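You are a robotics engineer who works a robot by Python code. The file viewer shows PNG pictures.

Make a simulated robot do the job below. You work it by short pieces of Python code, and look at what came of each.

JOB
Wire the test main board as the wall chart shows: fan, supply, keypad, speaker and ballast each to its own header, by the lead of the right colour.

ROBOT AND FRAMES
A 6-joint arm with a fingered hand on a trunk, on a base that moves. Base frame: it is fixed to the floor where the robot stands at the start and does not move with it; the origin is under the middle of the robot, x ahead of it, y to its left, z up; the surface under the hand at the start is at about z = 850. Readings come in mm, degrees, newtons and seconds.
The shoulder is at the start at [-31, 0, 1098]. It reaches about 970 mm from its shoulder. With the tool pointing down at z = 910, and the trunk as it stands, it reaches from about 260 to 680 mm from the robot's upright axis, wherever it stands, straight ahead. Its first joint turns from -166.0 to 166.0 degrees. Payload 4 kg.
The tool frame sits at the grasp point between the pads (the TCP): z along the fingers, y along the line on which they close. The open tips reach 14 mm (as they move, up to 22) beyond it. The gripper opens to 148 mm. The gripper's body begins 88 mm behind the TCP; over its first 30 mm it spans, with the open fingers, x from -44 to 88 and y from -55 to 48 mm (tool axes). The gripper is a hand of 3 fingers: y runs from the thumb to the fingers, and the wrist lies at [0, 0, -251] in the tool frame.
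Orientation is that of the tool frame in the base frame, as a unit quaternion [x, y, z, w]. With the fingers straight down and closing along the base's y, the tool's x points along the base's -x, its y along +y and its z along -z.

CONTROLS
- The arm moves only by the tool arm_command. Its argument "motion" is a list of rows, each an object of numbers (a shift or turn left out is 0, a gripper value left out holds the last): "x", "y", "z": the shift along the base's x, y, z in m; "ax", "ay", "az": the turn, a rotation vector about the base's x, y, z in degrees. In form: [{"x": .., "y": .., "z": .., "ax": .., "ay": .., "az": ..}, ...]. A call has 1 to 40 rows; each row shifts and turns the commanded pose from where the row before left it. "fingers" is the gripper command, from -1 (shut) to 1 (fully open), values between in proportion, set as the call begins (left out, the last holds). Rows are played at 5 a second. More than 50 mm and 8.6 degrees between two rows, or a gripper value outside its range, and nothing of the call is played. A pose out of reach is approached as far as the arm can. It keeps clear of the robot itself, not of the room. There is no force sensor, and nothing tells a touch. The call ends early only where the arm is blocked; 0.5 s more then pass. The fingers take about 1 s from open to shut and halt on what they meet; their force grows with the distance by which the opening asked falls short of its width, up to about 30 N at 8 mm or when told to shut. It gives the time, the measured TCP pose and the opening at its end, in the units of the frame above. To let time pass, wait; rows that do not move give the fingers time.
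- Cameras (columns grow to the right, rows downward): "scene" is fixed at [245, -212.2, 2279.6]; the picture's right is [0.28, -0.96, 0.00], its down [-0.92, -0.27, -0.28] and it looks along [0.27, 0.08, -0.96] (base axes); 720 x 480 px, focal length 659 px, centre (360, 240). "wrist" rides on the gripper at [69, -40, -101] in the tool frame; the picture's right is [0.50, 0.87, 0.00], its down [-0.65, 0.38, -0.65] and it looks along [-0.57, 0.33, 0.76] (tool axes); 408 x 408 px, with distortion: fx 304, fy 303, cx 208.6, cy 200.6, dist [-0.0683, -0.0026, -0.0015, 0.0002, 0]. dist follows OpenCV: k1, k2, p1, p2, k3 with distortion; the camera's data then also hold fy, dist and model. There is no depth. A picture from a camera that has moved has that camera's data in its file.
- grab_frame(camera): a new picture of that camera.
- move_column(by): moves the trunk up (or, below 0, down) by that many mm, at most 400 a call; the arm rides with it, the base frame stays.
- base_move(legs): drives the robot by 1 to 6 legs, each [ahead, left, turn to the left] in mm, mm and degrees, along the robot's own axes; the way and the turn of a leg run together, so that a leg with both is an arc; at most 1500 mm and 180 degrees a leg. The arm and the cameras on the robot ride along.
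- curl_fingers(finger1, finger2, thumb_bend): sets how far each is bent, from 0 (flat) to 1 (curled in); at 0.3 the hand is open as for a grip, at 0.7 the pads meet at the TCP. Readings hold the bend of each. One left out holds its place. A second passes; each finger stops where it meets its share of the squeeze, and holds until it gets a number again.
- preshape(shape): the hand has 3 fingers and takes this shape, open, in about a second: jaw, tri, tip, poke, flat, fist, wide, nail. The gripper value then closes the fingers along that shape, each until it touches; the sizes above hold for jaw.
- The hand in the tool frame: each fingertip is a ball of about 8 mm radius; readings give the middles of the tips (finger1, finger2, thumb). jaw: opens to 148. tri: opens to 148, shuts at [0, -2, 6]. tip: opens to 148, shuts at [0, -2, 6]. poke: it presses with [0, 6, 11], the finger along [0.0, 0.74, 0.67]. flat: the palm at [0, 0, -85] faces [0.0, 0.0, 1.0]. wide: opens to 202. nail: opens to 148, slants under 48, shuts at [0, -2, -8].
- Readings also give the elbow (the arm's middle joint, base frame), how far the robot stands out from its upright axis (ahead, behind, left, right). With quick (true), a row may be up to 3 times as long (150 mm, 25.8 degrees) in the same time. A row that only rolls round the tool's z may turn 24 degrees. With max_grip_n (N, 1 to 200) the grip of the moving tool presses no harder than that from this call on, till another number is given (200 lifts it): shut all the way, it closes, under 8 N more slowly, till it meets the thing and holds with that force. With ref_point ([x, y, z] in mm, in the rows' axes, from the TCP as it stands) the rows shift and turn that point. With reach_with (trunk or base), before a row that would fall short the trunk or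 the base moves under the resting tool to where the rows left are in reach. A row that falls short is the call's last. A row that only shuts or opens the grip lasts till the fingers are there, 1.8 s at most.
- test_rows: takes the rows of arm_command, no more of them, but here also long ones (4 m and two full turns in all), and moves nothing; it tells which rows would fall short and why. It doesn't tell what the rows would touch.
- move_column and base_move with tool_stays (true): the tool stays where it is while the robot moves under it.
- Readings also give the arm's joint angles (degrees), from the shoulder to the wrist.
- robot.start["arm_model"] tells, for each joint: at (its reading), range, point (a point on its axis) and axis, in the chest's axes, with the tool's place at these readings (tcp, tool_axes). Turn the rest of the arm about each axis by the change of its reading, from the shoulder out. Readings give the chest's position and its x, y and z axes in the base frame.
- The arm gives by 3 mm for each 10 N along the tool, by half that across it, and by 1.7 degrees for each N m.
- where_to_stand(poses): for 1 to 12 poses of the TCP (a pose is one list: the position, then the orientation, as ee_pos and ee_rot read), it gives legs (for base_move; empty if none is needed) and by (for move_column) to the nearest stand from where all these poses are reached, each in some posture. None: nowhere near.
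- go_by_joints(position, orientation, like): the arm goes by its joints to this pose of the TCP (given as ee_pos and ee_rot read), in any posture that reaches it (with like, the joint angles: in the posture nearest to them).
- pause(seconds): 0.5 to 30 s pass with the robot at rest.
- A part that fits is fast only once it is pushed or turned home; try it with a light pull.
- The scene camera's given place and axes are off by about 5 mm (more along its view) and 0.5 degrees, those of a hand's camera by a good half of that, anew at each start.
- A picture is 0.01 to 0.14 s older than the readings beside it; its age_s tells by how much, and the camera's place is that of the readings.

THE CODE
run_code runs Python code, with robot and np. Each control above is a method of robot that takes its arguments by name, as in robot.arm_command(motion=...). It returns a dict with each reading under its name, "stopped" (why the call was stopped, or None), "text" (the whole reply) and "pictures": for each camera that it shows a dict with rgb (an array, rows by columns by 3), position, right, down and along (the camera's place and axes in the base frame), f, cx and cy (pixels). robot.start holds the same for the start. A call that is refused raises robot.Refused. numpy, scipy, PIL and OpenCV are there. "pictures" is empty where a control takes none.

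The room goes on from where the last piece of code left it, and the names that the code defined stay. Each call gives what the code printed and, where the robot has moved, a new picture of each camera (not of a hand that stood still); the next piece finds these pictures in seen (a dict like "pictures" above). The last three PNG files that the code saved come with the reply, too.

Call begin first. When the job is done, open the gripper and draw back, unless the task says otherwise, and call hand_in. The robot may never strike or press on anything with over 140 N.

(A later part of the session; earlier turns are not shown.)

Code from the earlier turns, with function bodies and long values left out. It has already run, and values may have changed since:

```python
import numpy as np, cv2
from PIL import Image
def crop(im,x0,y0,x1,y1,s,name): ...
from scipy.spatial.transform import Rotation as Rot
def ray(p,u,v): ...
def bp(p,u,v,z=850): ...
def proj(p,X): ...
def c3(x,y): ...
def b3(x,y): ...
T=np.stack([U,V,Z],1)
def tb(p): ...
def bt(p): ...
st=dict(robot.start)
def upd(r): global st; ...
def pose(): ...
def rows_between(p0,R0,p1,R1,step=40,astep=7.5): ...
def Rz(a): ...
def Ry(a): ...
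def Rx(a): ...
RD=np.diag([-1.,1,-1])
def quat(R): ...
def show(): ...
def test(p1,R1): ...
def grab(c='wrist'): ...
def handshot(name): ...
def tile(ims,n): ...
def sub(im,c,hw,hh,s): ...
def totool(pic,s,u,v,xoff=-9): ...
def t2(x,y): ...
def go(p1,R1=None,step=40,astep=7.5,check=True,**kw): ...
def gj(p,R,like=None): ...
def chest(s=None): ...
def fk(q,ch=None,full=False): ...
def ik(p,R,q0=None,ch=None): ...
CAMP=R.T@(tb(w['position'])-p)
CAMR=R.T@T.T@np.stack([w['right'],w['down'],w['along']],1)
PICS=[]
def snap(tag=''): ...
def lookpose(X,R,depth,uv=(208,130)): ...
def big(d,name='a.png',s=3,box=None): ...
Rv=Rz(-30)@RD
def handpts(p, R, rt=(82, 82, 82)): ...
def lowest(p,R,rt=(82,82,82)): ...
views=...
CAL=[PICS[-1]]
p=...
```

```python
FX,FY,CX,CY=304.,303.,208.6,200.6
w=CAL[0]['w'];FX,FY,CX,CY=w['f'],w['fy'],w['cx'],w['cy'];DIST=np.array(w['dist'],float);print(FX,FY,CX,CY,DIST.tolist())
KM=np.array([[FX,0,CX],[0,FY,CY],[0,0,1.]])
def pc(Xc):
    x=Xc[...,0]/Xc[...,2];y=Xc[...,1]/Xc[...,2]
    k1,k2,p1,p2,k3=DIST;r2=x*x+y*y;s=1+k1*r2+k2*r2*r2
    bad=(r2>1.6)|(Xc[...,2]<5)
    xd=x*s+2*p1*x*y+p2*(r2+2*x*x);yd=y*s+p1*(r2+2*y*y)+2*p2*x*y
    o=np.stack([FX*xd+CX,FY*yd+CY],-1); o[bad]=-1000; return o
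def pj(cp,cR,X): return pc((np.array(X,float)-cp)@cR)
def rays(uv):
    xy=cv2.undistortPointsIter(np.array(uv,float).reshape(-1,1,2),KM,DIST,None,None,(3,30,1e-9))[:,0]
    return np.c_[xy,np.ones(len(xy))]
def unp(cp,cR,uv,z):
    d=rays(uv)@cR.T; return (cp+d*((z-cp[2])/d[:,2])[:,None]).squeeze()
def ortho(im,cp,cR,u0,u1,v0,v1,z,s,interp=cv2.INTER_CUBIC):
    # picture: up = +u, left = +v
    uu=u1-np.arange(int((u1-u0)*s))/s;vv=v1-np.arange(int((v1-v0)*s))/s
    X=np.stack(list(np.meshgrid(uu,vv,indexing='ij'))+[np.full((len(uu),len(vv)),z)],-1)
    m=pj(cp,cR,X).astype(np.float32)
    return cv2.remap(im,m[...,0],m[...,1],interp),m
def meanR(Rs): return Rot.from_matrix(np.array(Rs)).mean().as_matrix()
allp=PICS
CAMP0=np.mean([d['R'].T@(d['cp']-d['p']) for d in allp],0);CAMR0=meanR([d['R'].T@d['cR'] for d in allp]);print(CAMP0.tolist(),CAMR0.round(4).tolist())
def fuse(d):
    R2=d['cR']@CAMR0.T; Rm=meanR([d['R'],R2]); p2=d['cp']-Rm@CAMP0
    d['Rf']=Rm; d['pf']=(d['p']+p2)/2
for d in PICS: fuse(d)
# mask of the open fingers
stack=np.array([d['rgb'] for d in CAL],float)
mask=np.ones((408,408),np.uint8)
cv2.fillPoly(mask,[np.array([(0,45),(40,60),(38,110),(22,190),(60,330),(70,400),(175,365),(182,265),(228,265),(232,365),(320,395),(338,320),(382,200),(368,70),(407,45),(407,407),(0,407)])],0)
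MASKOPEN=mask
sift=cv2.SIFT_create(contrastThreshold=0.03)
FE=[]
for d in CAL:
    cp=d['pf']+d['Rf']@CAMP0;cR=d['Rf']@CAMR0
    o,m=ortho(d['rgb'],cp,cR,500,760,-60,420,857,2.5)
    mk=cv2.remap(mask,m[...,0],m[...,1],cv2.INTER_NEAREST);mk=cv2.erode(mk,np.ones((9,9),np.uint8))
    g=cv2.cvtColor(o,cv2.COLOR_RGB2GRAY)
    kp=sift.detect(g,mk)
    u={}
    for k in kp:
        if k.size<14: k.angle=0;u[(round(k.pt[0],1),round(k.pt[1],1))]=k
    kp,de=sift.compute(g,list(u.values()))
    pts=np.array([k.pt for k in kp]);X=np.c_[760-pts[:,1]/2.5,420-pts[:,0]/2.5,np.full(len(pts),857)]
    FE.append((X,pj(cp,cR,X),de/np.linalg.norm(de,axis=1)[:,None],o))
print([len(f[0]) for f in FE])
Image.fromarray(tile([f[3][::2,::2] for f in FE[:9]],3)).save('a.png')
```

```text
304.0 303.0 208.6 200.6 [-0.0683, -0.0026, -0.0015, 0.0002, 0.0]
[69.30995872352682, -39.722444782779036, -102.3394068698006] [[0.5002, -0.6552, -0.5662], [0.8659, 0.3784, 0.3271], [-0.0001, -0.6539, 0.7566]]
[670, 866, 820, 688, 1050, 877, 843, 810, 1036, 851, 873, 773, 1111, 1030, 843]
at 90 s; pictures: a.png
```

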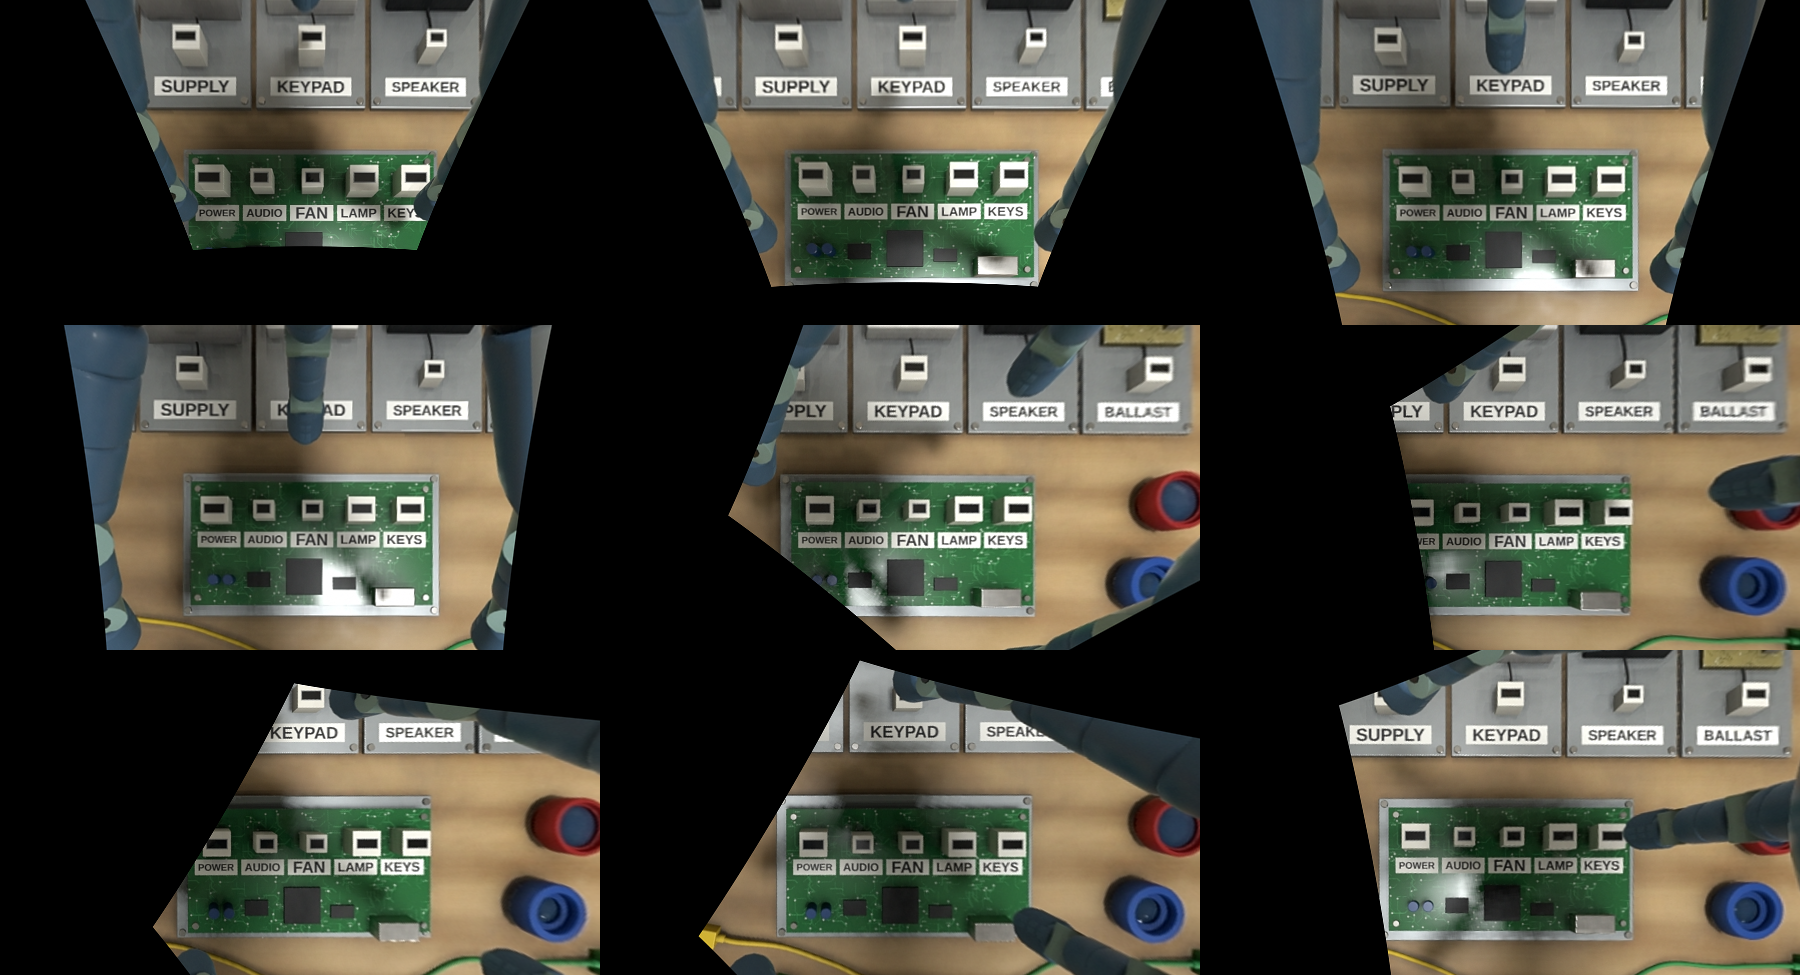

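```python
views2=[(350,-30,0),(350,10,0),(320,-30,15),(270,-30,0),(270,-70,10),(176,-30,10),(82,-30,0),(82,10,10),(0,-30,0),(0,-70,0),(20,-30,15)]
for v,yaw,ty in views2:
    R=Ry(ty)@Rz(yaw)@RD
    p=lookpose([700,v,865],R,200,(208,130)); lo=lowest(p,R)
    if lo[0]<930: p[2]+=930-lo[0]
    if p[0]>670 and ty>0: p[0]=670
    q,e=ik(p,R); print(v,yaw,ty,p,np.round(lowest(p,R)),q,round(e,1))
    try:
        go(p,R); upd(robot.pause(seconds=0.5)); CAL.append(snap('cal'));fuse(CAL[-1])
    except RuntimeError as e: print(str(e)[:150])
Image.fromarray(tile([d['rgb'] for d in CAL[15:]],4)).save('a.png')
```

```text
350 -30 0 [684.  351.1 945.1] [931. 431. 775.] [-23.1  54.4   0.   40.6  -3.6  76.9 -36.3] 0.0
350 10 0 [687.  340.6 945.1] [931. 406. 759.] [-22.1  54.    0.   41.2  -3.4  76.6 -77.2] 0.0
320 -30 15 [670.  321.1 965.5] [930. 401. 800.] [-19.3  67.1   0.   12.1   2.1 105.  -40.1] 12.9
would fall short: row 4, 5, 6 (row 4: the arm is stretched; short by 3.0 mm and 5.0 degrees; the last pose is in reach with the trunk moved by 50.0 mm
270 -30 0 [684.  271.1 945.1] [931. 351. 775.] [-16.5  47.2   0.   54.2  -2.7  70.1 -42.6] 0.0
270 -70 10 [670.  281.1 955.3] [930. 371. 779.] [-16.7  55.5   0.   36.6   0.3  89.   -3.3] 0.0
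176 -30 10 [670.  177.1 958.6] [930. 257. 779.] [ -7.9  48.7   0.   49.1   0.2  83.3 -52. ] 0.0
82 -30 0 [684.   83.1 945.1] [931. 163. 775.] [  0.3  41.7   0.   64.4   0.1  65.  -60.3] 0.0
82 10 10 [670.   72.6 955.3] [930. 138. 779.] [   1.3   47.3    0.    52.2   -0.    81.6 -101.2] 0.0
0 -30 0 [684.    1.1 945.1] [931.  81. 775.] [  7.9  42.8   0.   62.4   1.3  66.  -68.2] 0.0
0 -70 0 [688.5  11.1 945.1] [931. 101. 760.] [  6.9  43.4   0.   61.2   1.2  66.6 -27.2] 0.0
20 -30 15 [670.   21.1 965.5] [930. 101. 800.] [  5.6  53.8   0.   38.4  -0.6  93.8 -65.6] 0.0
at 110 s; pictures: scene, wrist, a.png
```

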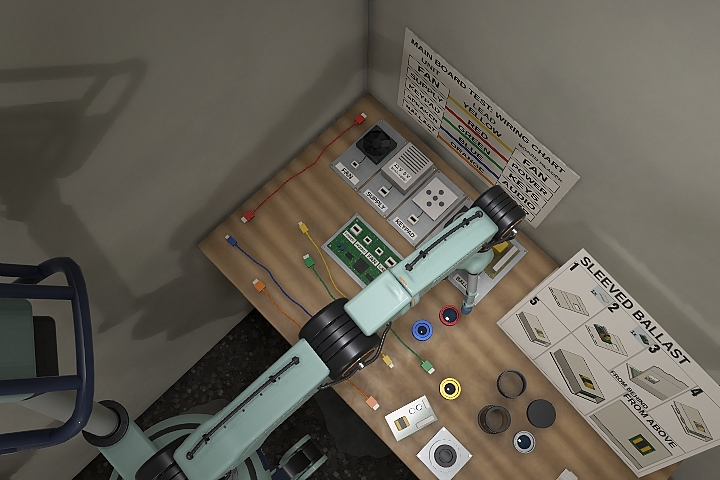

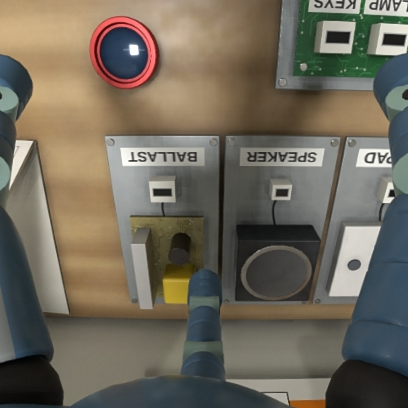

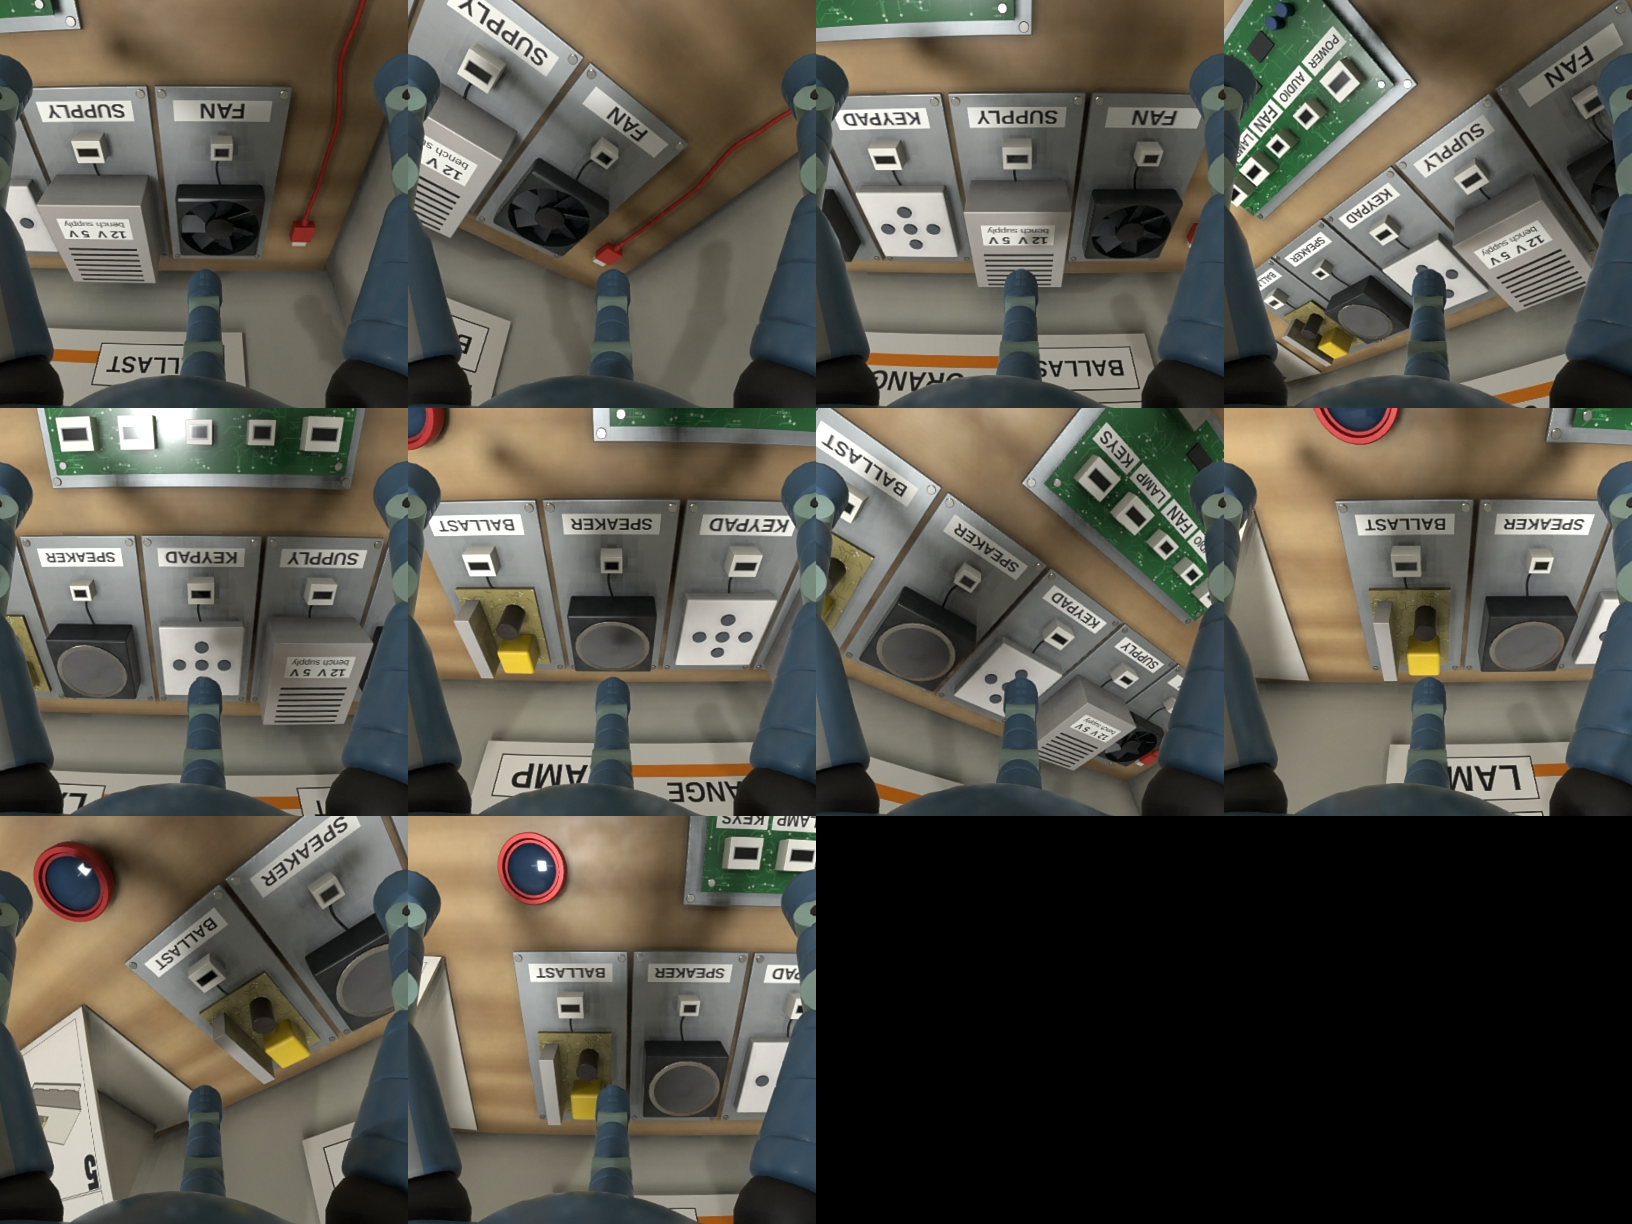

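```python
from scipy.sparse import lil_matrix
def feats(d,cp,cR,mask,z=860):
    o,m=ortho(d['rgb'],cp,cR,520,860,-70,430,z,2.5)
    mk=cv2.remap(mask,m[...,0],m[...,1],cv2.INTER_NEAREST);mk=cv2.erode(mk,np.ones((9,9),np.uint8))
    g=cv2.cvtColor(o,cv2.COLOR_RGB2GRAY)
    u={}
    for k in sift.detect(g,mk):
        if k.size<14: k.angle=0;u[(round(k.pt[0],1),round(k.pt[1],1))]=k
    kp,de=sift.compute(g,list(u.values()))
    pts=np.array([k.pt for k in kp])-0.25;X=np.c_[860-pts[:,1]/2.5,430-pts[:,0]/2.5,np.full(len(pts),z)]
    return X,pj(cp,cR,X),de/np.linalg.norm(de,axis=1)[:,None]
FE=[feats(d,d['pf']+d['Rf']@CAMP0,d['Rf']@CAMR0,mask) for d in CAL]
par={}
def find(a):
    while par.setdefault(a,a)!=a: a=par[a]
    return a
members={}
edges=[]
for i in range(len(CAL)):
    for j in range(i):
        D=np.linalg.norm(FE[i][0][:,None]-FE[j][0][None],axis=2);S=FE[i][2]@FE[j][2].T;S[D>18]=0
        a=S.argmax(1);b=S.argmax(0);S2=np.sort(S,1)[:,-2]
        for k in range(len(a)):
            s=S[k,a[k]]
            if b[a[k]]==k and s>0.93 and (1-s)<0.5*(1-S2[k]): edges.append((-s,(i,k),(j,a[k])))
edges.sort()
for s,a,b in edges:
    ra,rb=find(a),find(b)
    if ra==rb: continue
    ma=members.get(ra,[ra]);mb=members.get(rb,[rb])
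    if set(x[0] for x in ma)&set(x[0] for x in mb): continue
    par[rb]=ra;members[ra]=ma+mb;members.pop(rb,None)
tracks=[m for m in members.values() if len(m)>=4];print(len(tracks))
def tri(cams,uvs):
    A=np.zeros((3,3));b=np.zeros(3)
    for (cp,cR),uv in zip(cams,uvs):
        d=cR@rays([uv])[0];d/=np.linalg.norm(d);M=np.eye(3)-np.outer(d,d);A+=M;b+=M@cp
    return np.linalg.solve(A,b)
cams0=[(d['pf']+d['Rf']@CAMP0,d['Rf']@CAMR0) for d in CAL]
P0=np.array([tri([cams0[i] for i,k in t],[FE[i][1][k] for i,k in t]) for t in tracks])
ok=(P0[:,2]>840)&(P0[:,2]<910);tracks=[t for t,o in zip(tracks,ok) if o];P0=P0[ok]
obs=np.array([(i,n,*FE[i][1][k]) for n,t in enumerate(tracks) for i,k in t])
def bundle(VW,obs,P0,x0=None,sig=0.3,nf=25):
    nv=len(VW);vi=obs[:,0].astype(int);pi=obs[:,1].astype(int);uv=obs[:,2:]
    pf=np.array([d['pf'] for d in VW]);Rf=np.array([d['Rf'] for d in VW])
    def unpack(x):
        hp=CAMP0+x[:3];hR=CAMR0@Rot.from_rotvec(x[3:6]/200).as_matrix()
        dv=x[6:6+6*nv].reshape(nv,6);R=Rot.from_rotvec(dv[:,3:]/200).as_matrix()@Rf;p=pf+dv[:,:3]
        return hp,hR,dv,p+R@hp,R@hR,x[6+6*nv:].reshape(-1,3)
    def res(x):
        hp,hR,dv,cp,cR,P=unpack(x)
        return pc(np.einsum('ni,nij->nj',P[pi]-cp[vi],cR[vi]))-uv
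    x=np.r_[np.zeros(6+6*nv) if x0 is None else x0,P0.ravel()]
    pri=np.r_[np.full(3,1/4.),np.full(3,1/(200*np.radians(.5))),np.tile(np.r_[np.full(3,1/.5),np.full(3,1/(200*np.radians(.08)))],nv),np.zeros(P0.size)]
    import scipy.sparse as sp, scipy.sparse.linalg as sl
    n=len(obs)
    for it in range(nf):
        r=res(x);rows=[];cols=[];vals=[]
        for grp,base in [('h',None),('v',None),('p',None)]:
            for k in range(6 if grp!='p' else 3):
                dx=np.zeros_like(x)
                if grp=='h': dx[k]=1e-3;cc=np.full(n,k)
                elif grp=='v': dx[6+k:6+6*nv:6]=1e-3;cc=6+6*vi+k
                else: dx[6+6*nv+k::3]=1e-3;cc=6+6*nv+3*pi+k
                J=(res(x+dx)-r)/1e-3
                for a in (0,1): rows.append(2*np.arange(n)+a);cols.append(cc);vals.append(J[:,a])
        J=sp.csr_matrix((np.concatenate(vals),(np.concatenate(rows),np.concatenate(cols))),shape=(2*n,len(x)))
        e=np.linalg.norm(r,axis=1);c=max(sig,4*0.6**it)
        wt=np.repeat(1/(1+(e/c/1.5)**2)/c**2,2)*0.5
        H=(J.T@sp.diags(wt)@J+sp.diags(pri**2+1e-6)).tocsc();g=J.T@(wt*r.ravel())+pri**2*x
        x=x-sl.spsolve(H,g)
    e=np.linalg.norm(res(x),axis=1)
    cov=np.array([sl.spsolve(H,np.eye(1,len(x),k)[0])[k] for k in range(6)])
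    return x,unpack(x),e,np.sqrt(cov)
x,(HP_,HR_,dv,cps,cRs,P),e,sd=bundle(CAL,obs,P0)
print('hand-eye',x[:3].round(2).tolist(),np.degrees(x[3:6]/200).round(2).tolist(),sd.round(2).tolist());print('err',np.percentile(e,[50,75,90]).round(2).tolist());print(dv.std(0).round(2).tolist());print(dv[:,:3].T)
h,b=np.histogram(P[:,2],np.arange(845,905,1));print([(int(bb),int(hh)) for bb,hh in zip(b,h) if hh>2])
```

```text
1018
hand-eye [0.98, 2.9, -0.29] [-0.2, -0.26, -0.09] [0.18, 0.17, 0.59, 0.1, 0.13, 0.16]
err [0.14, 0.23, 0.41]
[0.36, 0.43, 0.34, 0.13, 0.11, 0.14]
[[ 0.5 -0.   0.1  0.1  0.   0.2 -0.1 -0.5 -0.1  0.1 -0.6  0.6  0.7 -0.2 -0.2 -0.3 -0.2  0.7 -0.1  0.4 -0.5 -0.2 -0.2  0.2 -0.5]
 [-0.1  0.6 -0.1  0.4  0.2 -0.6 -0.1 -0.5  0.3 -1.1 -0.2  0.4 -0.3  0.6 -0.4 -0.3  0.   0.1  0.8  0.5  0.3 -0.3 -0.   0.2 -0.4]
 [-0.1  0.2 -0.6 -0.2  0.2  0.8  0.1 -0.2  0.5 -0.6 -0.3  0.2 -0.  -0.1 -0.3  0.6  0.1  0.4  0.1 -0.3 -0.4 -0.2 -0.1 -0.   0.1]]
[(849, 3), (852, 7), (853, 57), (854, 292), (855, 10), (856, 7), (857, 5), (858, 5), (861, 3), (862, 9), (863, 398), (864, 76), (865, 9), (866, 15), (867, 20), (868, 6), (875, 6), (876, 25), (877, 9), (880, 3), (881, 5), (882, 3), (891, 5), (892, 24)]
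at 110 s; pictures: none, as the robot has not moved
```

```python
for d,a,b in zip(CAL,cps,cRs): d['cam']=(a,b)
MAPP=P;MAPOBS=obs;MAPE=e
SOCK=dict(fan=(725,364,867),sup=(726,270,867),key=(725,176,867),spk=(725,82,867),bal=(726,-11,867),POWER=(617,249,876),AUDIO=(617,214,876),FAN=(617,178,876),LAMP=(617,142,876),KEYS=(617,106,876))
def stackpatch(X,z,hw=16,s=8,views=None):
    out=[]
    for d in (views or CAL):
        cp,cR=d['cam'];uv=pj(cp,cR,[X[0],X[1],z])
        if not(15<uv[0]<393 and 15<uv[1]<393): continue
        o,m=ortho(d['rgb'],cp,cR,X[0]-hw,X[0]+hw,X[1]-hw,X[1]+hw,z,s)
        mk=cv2.remap(mask,m[...,0],m[...,1],cv2.INTER_NEAREST)
        if mk.mean()<0.97: continue
        dd=cp-np.array([X[0],X[1],z]);dist=np.linalg.norm(dd)
        if dd[2]/dist<0.62 or dist>260: continue
        out.append(o)
    return np.array(out)
ims=[]
for n,X in SOCK.items():
    best=[]
    for z in np.arange(X[2]-2,X[2]+2.6,0.5):
        A=stackpatch(X,z,12,4).astype(float).mean(-1);A=A-A.mean((1,2),keepdims=True);A/=A.std((1,2),keepdims=True)
        M=np.median(A,0);best.append((np.abs(np.diff(M,axis=0)).__pow__(2).mean()+np.abs(np.diff(M,axis=1)).__pow__(2).mean(),z))
    z=max(best)[1];A=stackpatch(X,z,16,10);print(n,z,len(A))
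    ims.append(np.median(A,0).astype(np.uint8))
Image.fromarray(tile(ims,5)).save('a.png')
```

```text
fan 869.5 3
sup 869.5 5
key 869.5 3
spk 867.0 6
bal 868.0 4
POWER 877.0 12
AUDIO 877.0 16
FAN 878.5 17
LAMP 877.5 16
KEYS 878.0 14
at 110 s; pictures: a.png
```

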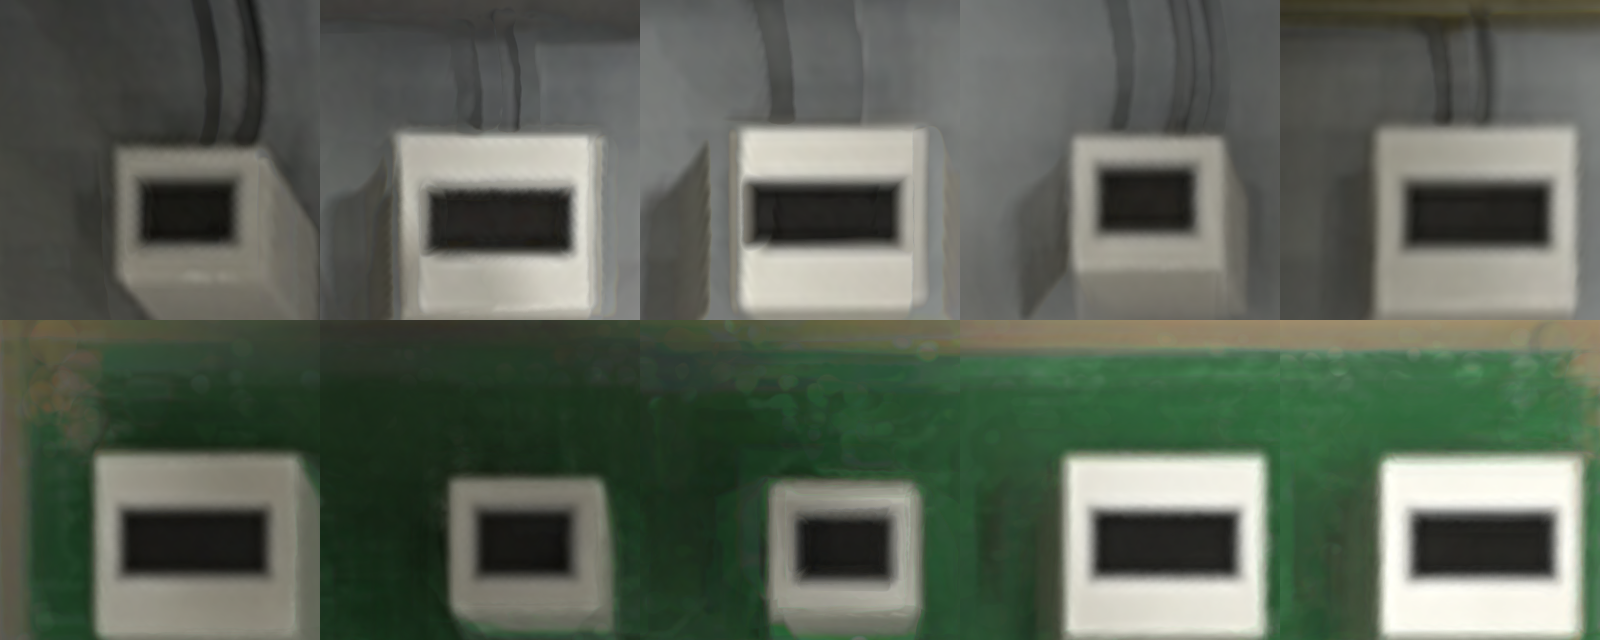

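```python
SOCK=dict(fan=(720,361,867),sup=(720,268,867),key=(720,173.5,867),spk=(721,79.5,867),bal=(720.5,-14.5,867),POWER=(611,245.5,876),AUDIO=(611,209.5,876),FAN=(610.5,173.5,876),LAMP=(610.5,137.5,876),KEYS=(610.5,101.5,876))
def holefind(d,X,cam=None,hw=11,s=8):
    cp,cR=cam or d['cam']
    o,m=ortho(d['rgb'],cp,cR,X[0]-hw,X[0]+hw,X[1]-hw,X[1]+hw,X[2],s)
    g=o.astype(float).mean(-1);n=g.shape[0];c=n//2
    dark=np.median(g[c-10:c+10,c-10:c+10]);br=np.percentile(g,80)
    if br-dark<50: return None
    nl,lab,stt,cen=cv2.connectedComponentsWithStats((g<dark+0.25*(br-dark)).astype(np.uint8))
    l=lab[c,c]
    if l==0 or stt[l,4]<0.85*stt[l,2]*stt[l,3]: return None
    Xh=np.array([X[0]+hw-cen[l][1]/s,X[1]+hw-cen[l][0]/s,X[2]])
    ys,xs=np.nonzero(lab==l)
    return Xh,pj(cp,cR,Xh),np.array([xs.std(),ys.std()])*12**.5/s,np.degrees(0.5*np.arctan2(2*np.cov(xs,ys)[0,1],xs.var()-ys.var()))
for n,X in list(SOCK.items()):
    cams=[];uvs=[];sz=[]
    for d in CAL:
        cp,cR=d['cam'];uv=pj(cp,cR,X)
        if not(15<uv[0]<393 and 15<uv[1]<393) or mask[int(uv[1])-8:int(uv[1])+8,int(uv[0])-12:int(uv[0])+12].min()==0: continue
        if np.linalg.norm(cp-X)>330: continue
        h=holefind(d,X)
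        if h: cams.append(d['cam']);uvs.append(h[1]);sz.append(np.r_[h[2],h[3]])
    Y=tri(cams,uvs);er=[np.linalg.norm(pj(*c,Y)-u) for c,u in zip(cams,uvs)]
    print(n,len(cams),Y.round(2).tolist(),np.round(np.median(er),2),np.median(sz,0));SOCK[n]=Y
def camof(d):
    if 'cam' in d: return d['cam']
    if 'pf' not in d: fuse(d)
    return d['pf']+d['Rf']@HP_,d['Rf']@HR_
d=PICS[0]
o,_=ortho(d['rgb'],*camof(d),440,540,-100,30,858,9);Image.fromarray(o).save('a.png')
```

```text
fan 3 [721.12, 362.12, 867.26] 0.09 [ 8.9  5.8 -0.5]
sup 13 [721.15, 267.69, 867.29] 0.05 [13.9  5.5  0.1]
key 13 [721.02, 173.45, 867.43] 0.07 [13.8  5.6  0.1]
spk 13 [720.81, 79.34, 867.52] 0.08 [ 8.6  5.4 -0.2]
bal 4 [720.8, -14.73, 867.56] 0.1 [13.9  5.7  0.2]
POWER 15 [610.81, 245.54, 877.04] 0.08 [14.1  6.  -0.1]
AUDIO 17 [610.71, 209.57, 877.07] 0.08 [8.9 5.9 0. ]
FAN 17 [610.69, 173.56, 877.09] 0.1 [8.9 5.8 0.1]
LAMP 17 [610.76, 137.46, 877.12] 0.07 [14.   5.9 -0. ]
KEYS 15 [610.76, 101.38, 877.13] 0.05 [14.   5.8  0. ]
at 110 s; pictures: a.png
```

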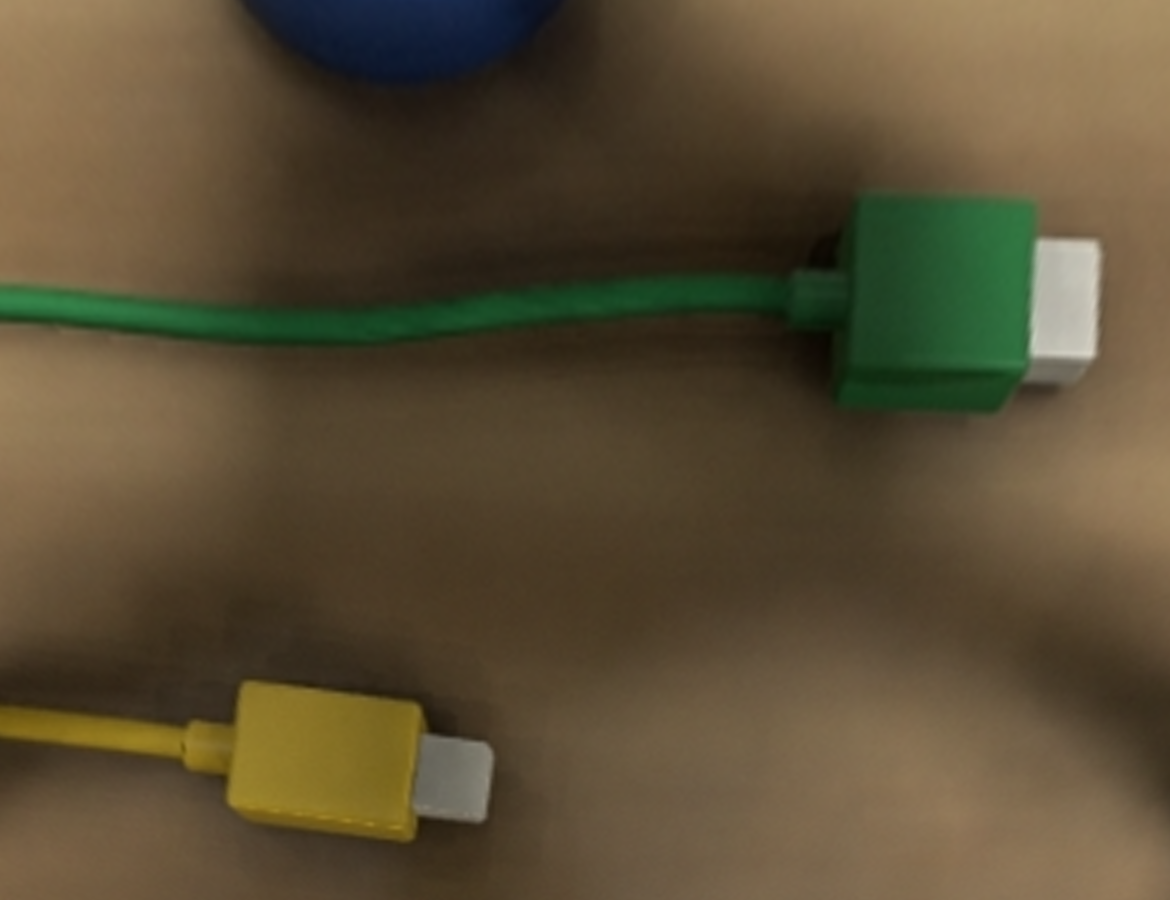

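```python
go([620,20,990],Rv)
PV={'y':[],'g':[]}
for key,X in (('y',[456,-5,855]),('g',[508,-75,855])):
    for yaw,ty,tx,dep,uv in [(-30,0,0,150,(208,130)),(-30,-25,0,175,(208,140)),(-120,0,0,150,(208,130)),(45,0,0,150,(208,130))]:
        R=Rx(tx)@Ry(ty)@Rz(yaw)@RD
        p=lookpose(X,R,dep,uv); lo=lowest(p,R)
        if lo[0]<890: p[2]+=890-lo[0]
        q,e=ik(p,R); print(yaw,p,np.round(lowest(p,R)),q,round(e,1))
        if q[5]<15: continue
        try:
            p0,R0=pose(); 
            go(p+[0,0,30],R);go(p,R); upd(robot.pause(seconds=0.5)); PV[key].append(snap('plug'));fuse(PV[key][-1])
        except RuntimeError as e: print(str(e)[:150])
p,R=pose();go(p+[0,0,60])
ims=[]
for key,X in (('y',[456,-5,855]),('g',[508,-75,855])):
    for d in PV[key]: ims.append(sub(d['rgb'],pj(*camof(d),X),50,50,4))
Image.fromarray(tile(ims,4)).save('a.png')
```

```text
-30 [463.9  -4.1 904.5] [890.  76. 555.] [ 12.5  18.    0.  118.2   3.3  35.2 -75. ] 0.0
-30 [425.7  -4.  921.3] [890.  76. 511.] [  18.7    5.2    0.   143.7   96.3   10.3 -172. ] 1.2
-120 [456.9 -12.9 904.5] [890.  87. 537.] [ 13.9  17.6   0.  119.2   3.7  34.7  13.3] 0.0
45 [457.2   2.9 904.5] [890.  91. 524.] [  11.8   17.2    0.   119.7    3.2   34.5 -149.2] 0.0
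-30 [515.9 -74.1 904.5] [890.   6. 607.] [ 19.3  25.8   0.  103.9   4.4  42.  -82.2] 0.0
-30 [477.7 -74.  921.3] [890.   6. 563.] [  26.7   13.     0.   130.7   70.2   15.4 -152.1] 0.0
-120 [508.9 -82.9 904.5] [890.  17. 589.] [ 20.5  25.4   0.  104.7   4.7  41.6   6.3] 0.0
45 [509.2 -67.1 904.5] [890.  21. 576.] [  18.7   24.8    0.   105.8    4.3   41.1 -156.7] 0.0
at 140 s; pictures: scene, wrist, a.png
```

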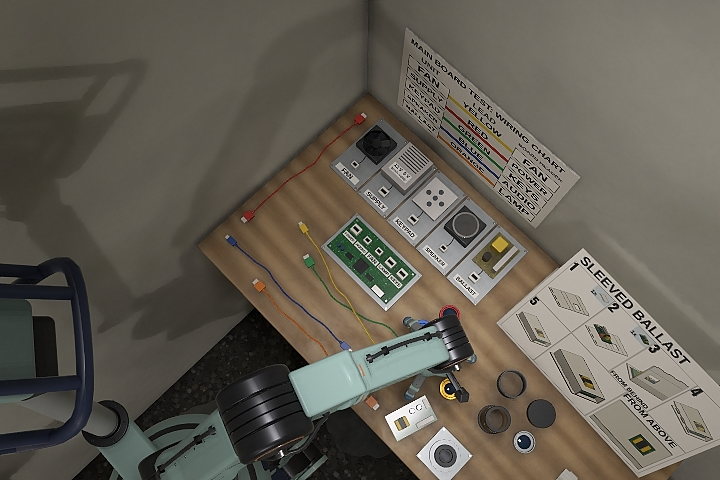

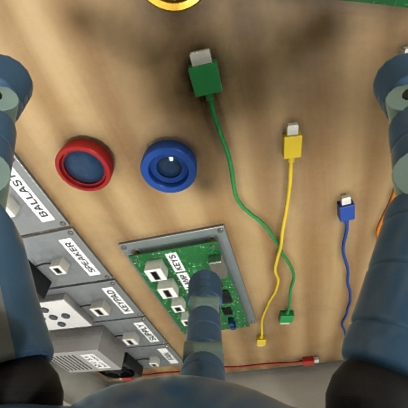

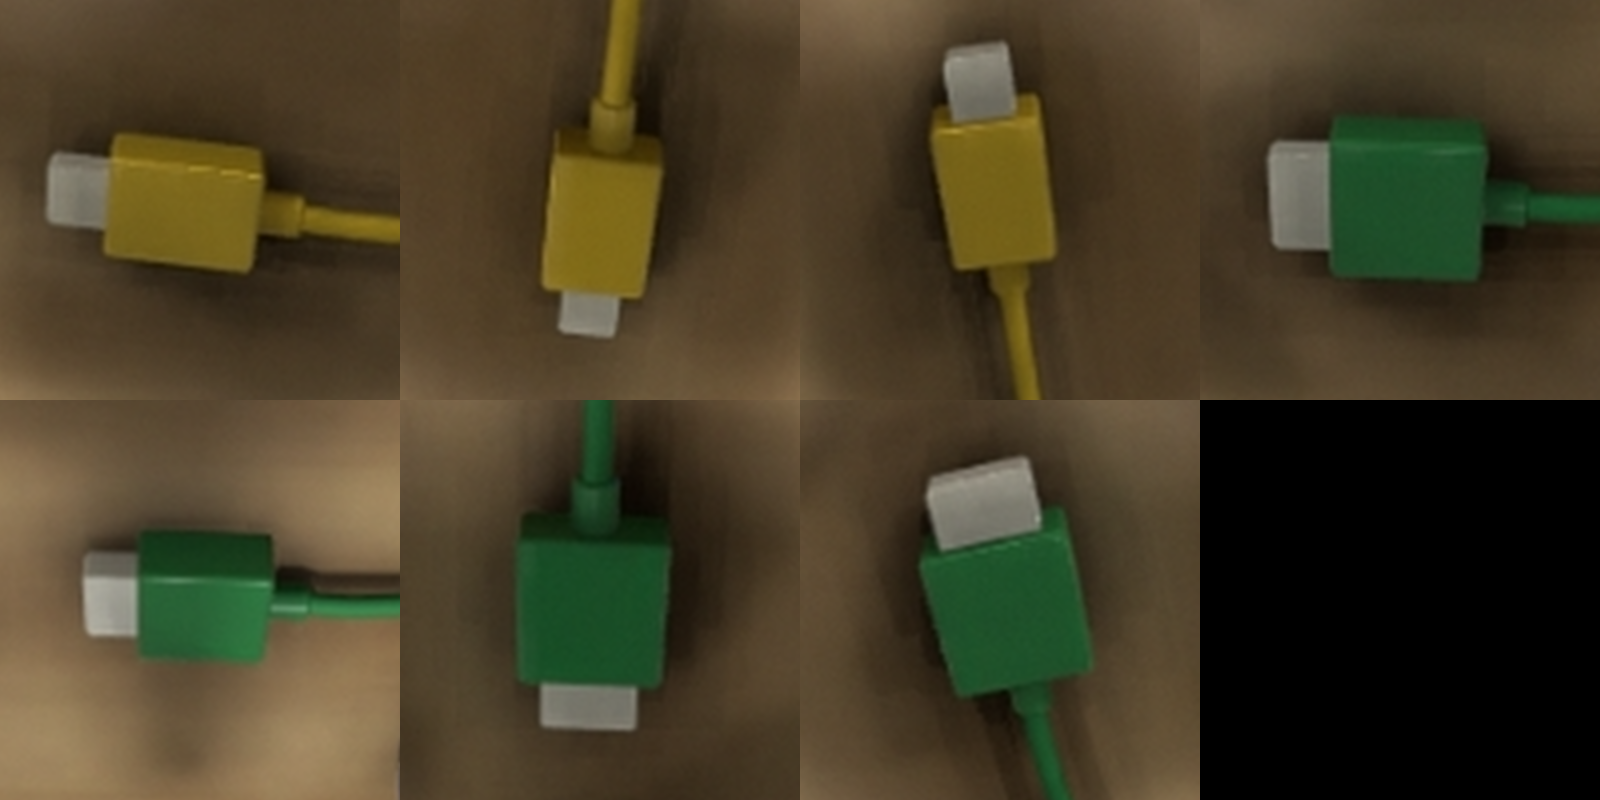

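```python
from scipy.ndimage import map_coordinates, gaussian_filter
def boxes(D):
    L,W,H,l,w,h=D
    return [(np.array([-L,-W/2,-H/2]),np.array([0,W/2,H/2])),(np.array([0,-w/2,-h/2]),np.array([l,w/2,h/2]))]
def hitbox(o,X,lo,hi,eps=0.05):
    d=X-o
    with np.errstate(all='ignore'):
        t0=(lo+eps-o)/d;t1=(hi-eps-o)/d
    tn=np.minimum(t0,t1).max(1);tf=np.maximum(t0,t1).min(1)
    return (tn<tf)&(tn<0.999)
def edge_samples(D,o,n=9):
    # o: camera in the plug frame. returns part, unit coords, axis, silhouette flag
    out=[];B=boxes(D)
    for bi,(lo,hi) in enumerate(B):
        for ax in range(3):
            a,b=[k for k in range(3) if k!=ax]
            for sa in (0,1):
                for sb in (0,1):
                    va=(o[a]-hi[a]) if sa else (lo[a]-o[a]);vb=(o[b]-hi[b]) if sb else (lo[b]-o[b])
                    if va<=0 and vb<=0: continue
                    ln=hi[ax]-lo[ax];m=max(3,int(ln/1.2))
                    for t in np.linspace(0.9/ln,1-0.9/ln,m):
                        c=np.zeros(3);c[ax]=t;c[a]=sa;c[b]=sb
                        out.append((bi,*c,ax,(va<=0) or (vb<=0),min(abs(va),abs(vb))/np.linalg.norm(o)))
    S=np.array(out,float);X=spts(D,S)
    hid=hitbox(o,X,*B[0])|hitbox(o,X,*B[1])|hitbox(o,X,np.array([-D[0]-7,-3.3,-3.3]),np.array([-D[0],3.3,3.3]))|hitbox(o,X,np.array([-D[0]-25,-2.3,-2.3]),np.array([-D[0],2.3,2.3]))
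    return S[~hid]
def spts(D,S):
    B=boxes(D);lo=np.array([b[0] for b in B])[S[:,0].astype(int)];hi=np.array([b[1] for b in B])[S[:,0].astype(int)]
    return lo+(hi-lo)*S[:,1:4]
def labim(d):
    if 'lab' not in d:
        lab=cv2.cvtColor((d['rgb']/255.).astype(np.float32),cv2.COLOR_RGB2Lab);d['lab']=cv2.GaussianBlur(lab,(0,0),0.5)
    return d['lab']
def search(d,uv,nrm,rad):
    lab=labim(d);ts=np.arange(-rad-1,rad+1.01,0.25)
    q=uv[:,None]+nrm[:,None]*ts[None,:,None];tg=np.c_[-nrm[:,1],nrm[:,0]]
    pr=0
    for k in (-1,0,1):
        qq=q+k*tg[:,None]*0.8
        pr=pr+np.stack([map_coordinates(lab[...,c],[qq[...,1],qq[...,0]],order=1,mode='nearest') for c in range(3)],-1)/3
    g=np.linalg.norm(pr[:,8:]-pr[:,:-8],axis=-1);tt=ts[4:-4]
    loc=np.zeros_like(g,bool);loc[:,1:-1]=(g[:,1:-1]>=g[:,:-2])&(g[:,1:-1]>g[:,2:])
    sc=np.where(loc,np.minimum(g,25)*np.exp(-0.5*(tt/(0.7*rad))**2),0);k=np.clip(sc.argmax(1),1,len(tt)-2);i=np.arange(len(uv))
    a,b,c=g[i,k-1],g[i,k],g[i,k+1];off=np.clip(0.5*(a-c)/np.minimum(a-2*b+c,-1e-6),-1,1)*0.25
    return tt[k]+off,np.where(sc[i,k]>0,b,0)
def occl(cp,X,sph):
    if sph is None: return np.zeros(len(X),bool)
    C,r=sph;d=X-cp;ln=np.linalg.norm(d,axis=1);d/=ln[:,None]
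    t=(C-cp)@d.T;dist=np.sqrt(np.maximum(((C-cp)**2).sum(1)[:,None]-t*t,0))
    return ((dist<r[:,None])&(t<ln[None]+3)).any(0)
def fitplug(views,p,R,D,fitD=False,sp=(5,5,5),sr=(15,15,15),rads=(6,5,4,3,2,2,1.5,1.5),sphs=None,extra=None,verbose=True):
    # views: list of (pic,cp,cR); p,R plug pose in the same frame; sp,sr prior widths (frame axes)
    p0=np.array(p,float);R0=R.copy();D0=np.array(D,float);x=np.zeros(12)
    def un(x): return p0+x[:3],Rot.from_rotvec(x[3:6],degrees=True).as_matrix()@R0,D0+x[6:]
    for rad in rads:
        p,R,D=un(x);M=[]
        for vi,(d,cp,cR) in enumerate(views):
            S=edge_samples(D,R.T@(cp-p));X=p+spts(D,S)@R.T
            k=~occl(cp,X,None if sphs is None else sphs[vi]);S=S[k];X=X[k]
            uv=pj(cp,cR,X);t=pj(cp,cR,X+R.T[S[:,4].astype(int)]*0.5)-uv;ln=np.linalg.norm(t,axis=1);t/=ln[:,None]+1e-9;nr=np.c_[-t[:,1],t[:,0]]
            off,g=search(d,uv,nr,rad)
            wt=np.clip((g-3)/12,0,1)*np.clip(ln/0.6,0,1)*np.where(S[:,5]>0,1,0.5*np.clip(S[:,6]/0.25,0,1))*((uv>2)&(uv<405)).all(1)
            M.append((S,uv+nr*off[:,None],nr,wt))
        def f(x,w=None):
            p,R,D=un(x)
            return np.concatenate([((pj(cp,cR,p+spts(D,S)@R.T)-tg)*nr).sum(1) for (d,cp,cR),(S,tg,nr,wt) in zip(views,M)])
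        W=np.concatenate([m[3] for m in M]);pri=np.r_[1/np.array(sp,float),1/np.array(sr,float),np.full(6,0.3 if fitD else 1e3)]
        for it in range(4):
            r=f(x);J=np.stack([(f(x+np.eye(12)[k]*1e-3)-r)/1e-3 for k in range(12)],1)
            c=max(0.45,rad*0.25);w=W/(1+(r/c)**2)/c**2/4
            H=J.T@(J*w[:,None])+np.diag(pri**2);g=J.T@(w*r)+pri**2*x
            if extra is not None:
                re=extra(*un(x));Je=np.stack([(extra(*un(x+np.eye(12)[k]*1e-3))-re)/1e-3 for k in range(12)],1);H=H+Je.T@Je;g=g+Je.T@re
            x=x-np.linalg.solve(H,g)
    r=f(x);score=(W/(1+(r/0.5)**2)).sum()
    if verbose: print('fit: n',round(W.sum()),'score',round(score,1),'med',round(np.median(np.abs(r[W>0.3])),2),'sd',np.sqrt(np.diag(np.linalg.inv(H)))[:6].round(2).tolist())
    return (*un(x),score)
def overlay(d,cp,cR,p,R,D,hw=50,s=4,sph=None,c=None,pts=None):
    if c is None: c=pj(cp,cR,p-R[:,0]*5)
    im=sub(d['rgb'],c,hw,hw,s).copy()
    S=edge_samples(D,R.T@(cp-p));X=p+spts(D,S)@R.T;X=X[~occl(cp,X,sph)]
    for q in (pj(cp,cR,X)-c+hw)*s: cv2.circle(im,(int(q[0]*8),int(q[1]*8)),9,(255,0,255),-1,cv2.LINE_AA,3)
    if pts is not None:
        for q in (pj(cp,cR,pts)-c+hw)*s: cv2.circle(im,(int(q[0]*8),int(q[1]*8)),9,(0,255,255),-1,cv2.LINE_AA,3)
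    return im
ims=[];PL={}
for key,p0,yaw,D in (('y',[454,-15,856],-97,(20,14,11,8,8.4,5)),('g',[506,-83,856],-92,(20,19,12,8,13.4,5))):
    vs=[(d,*camof(d)) for d in PV[key]]
    p,R,D,_=fitplug(vs,p0,Rz(yaw),D,True,sr=(3,3,10),rads=(8,7,6,5,4,3,2,2,2,1.5));PL[key]=(p,R,D)
    print(key,p,Rot.from_matrix(R).as_euler('ZYX',degrees=True),D)
    ims+=[overlay(*v,p,R,D) for v in vs]
Image.fromarray(tile(ims,4)).save('a.png')
```

```text
fit: n 245 score 182.9 med 0.25 sd [0.07, 0.11, 0.2, 0.92, 0.93, 0.33]
y [454.8 -17.1 855. ] [-97.2   0.6   1.4] [19.8 14.2  8.1  8.1  8.2  4. ]
fit: n 366 score 255.9 med 0.25 sd [0.06, 0.09, 0.12, 0.65, 0.61, 0.29]
g [506.6 -84.5 855.6] [-92.6  -0.    0.8] [19.7 18.9  9.   7.9 13.1  4.7]
at 140 s; pictures: a.png
```

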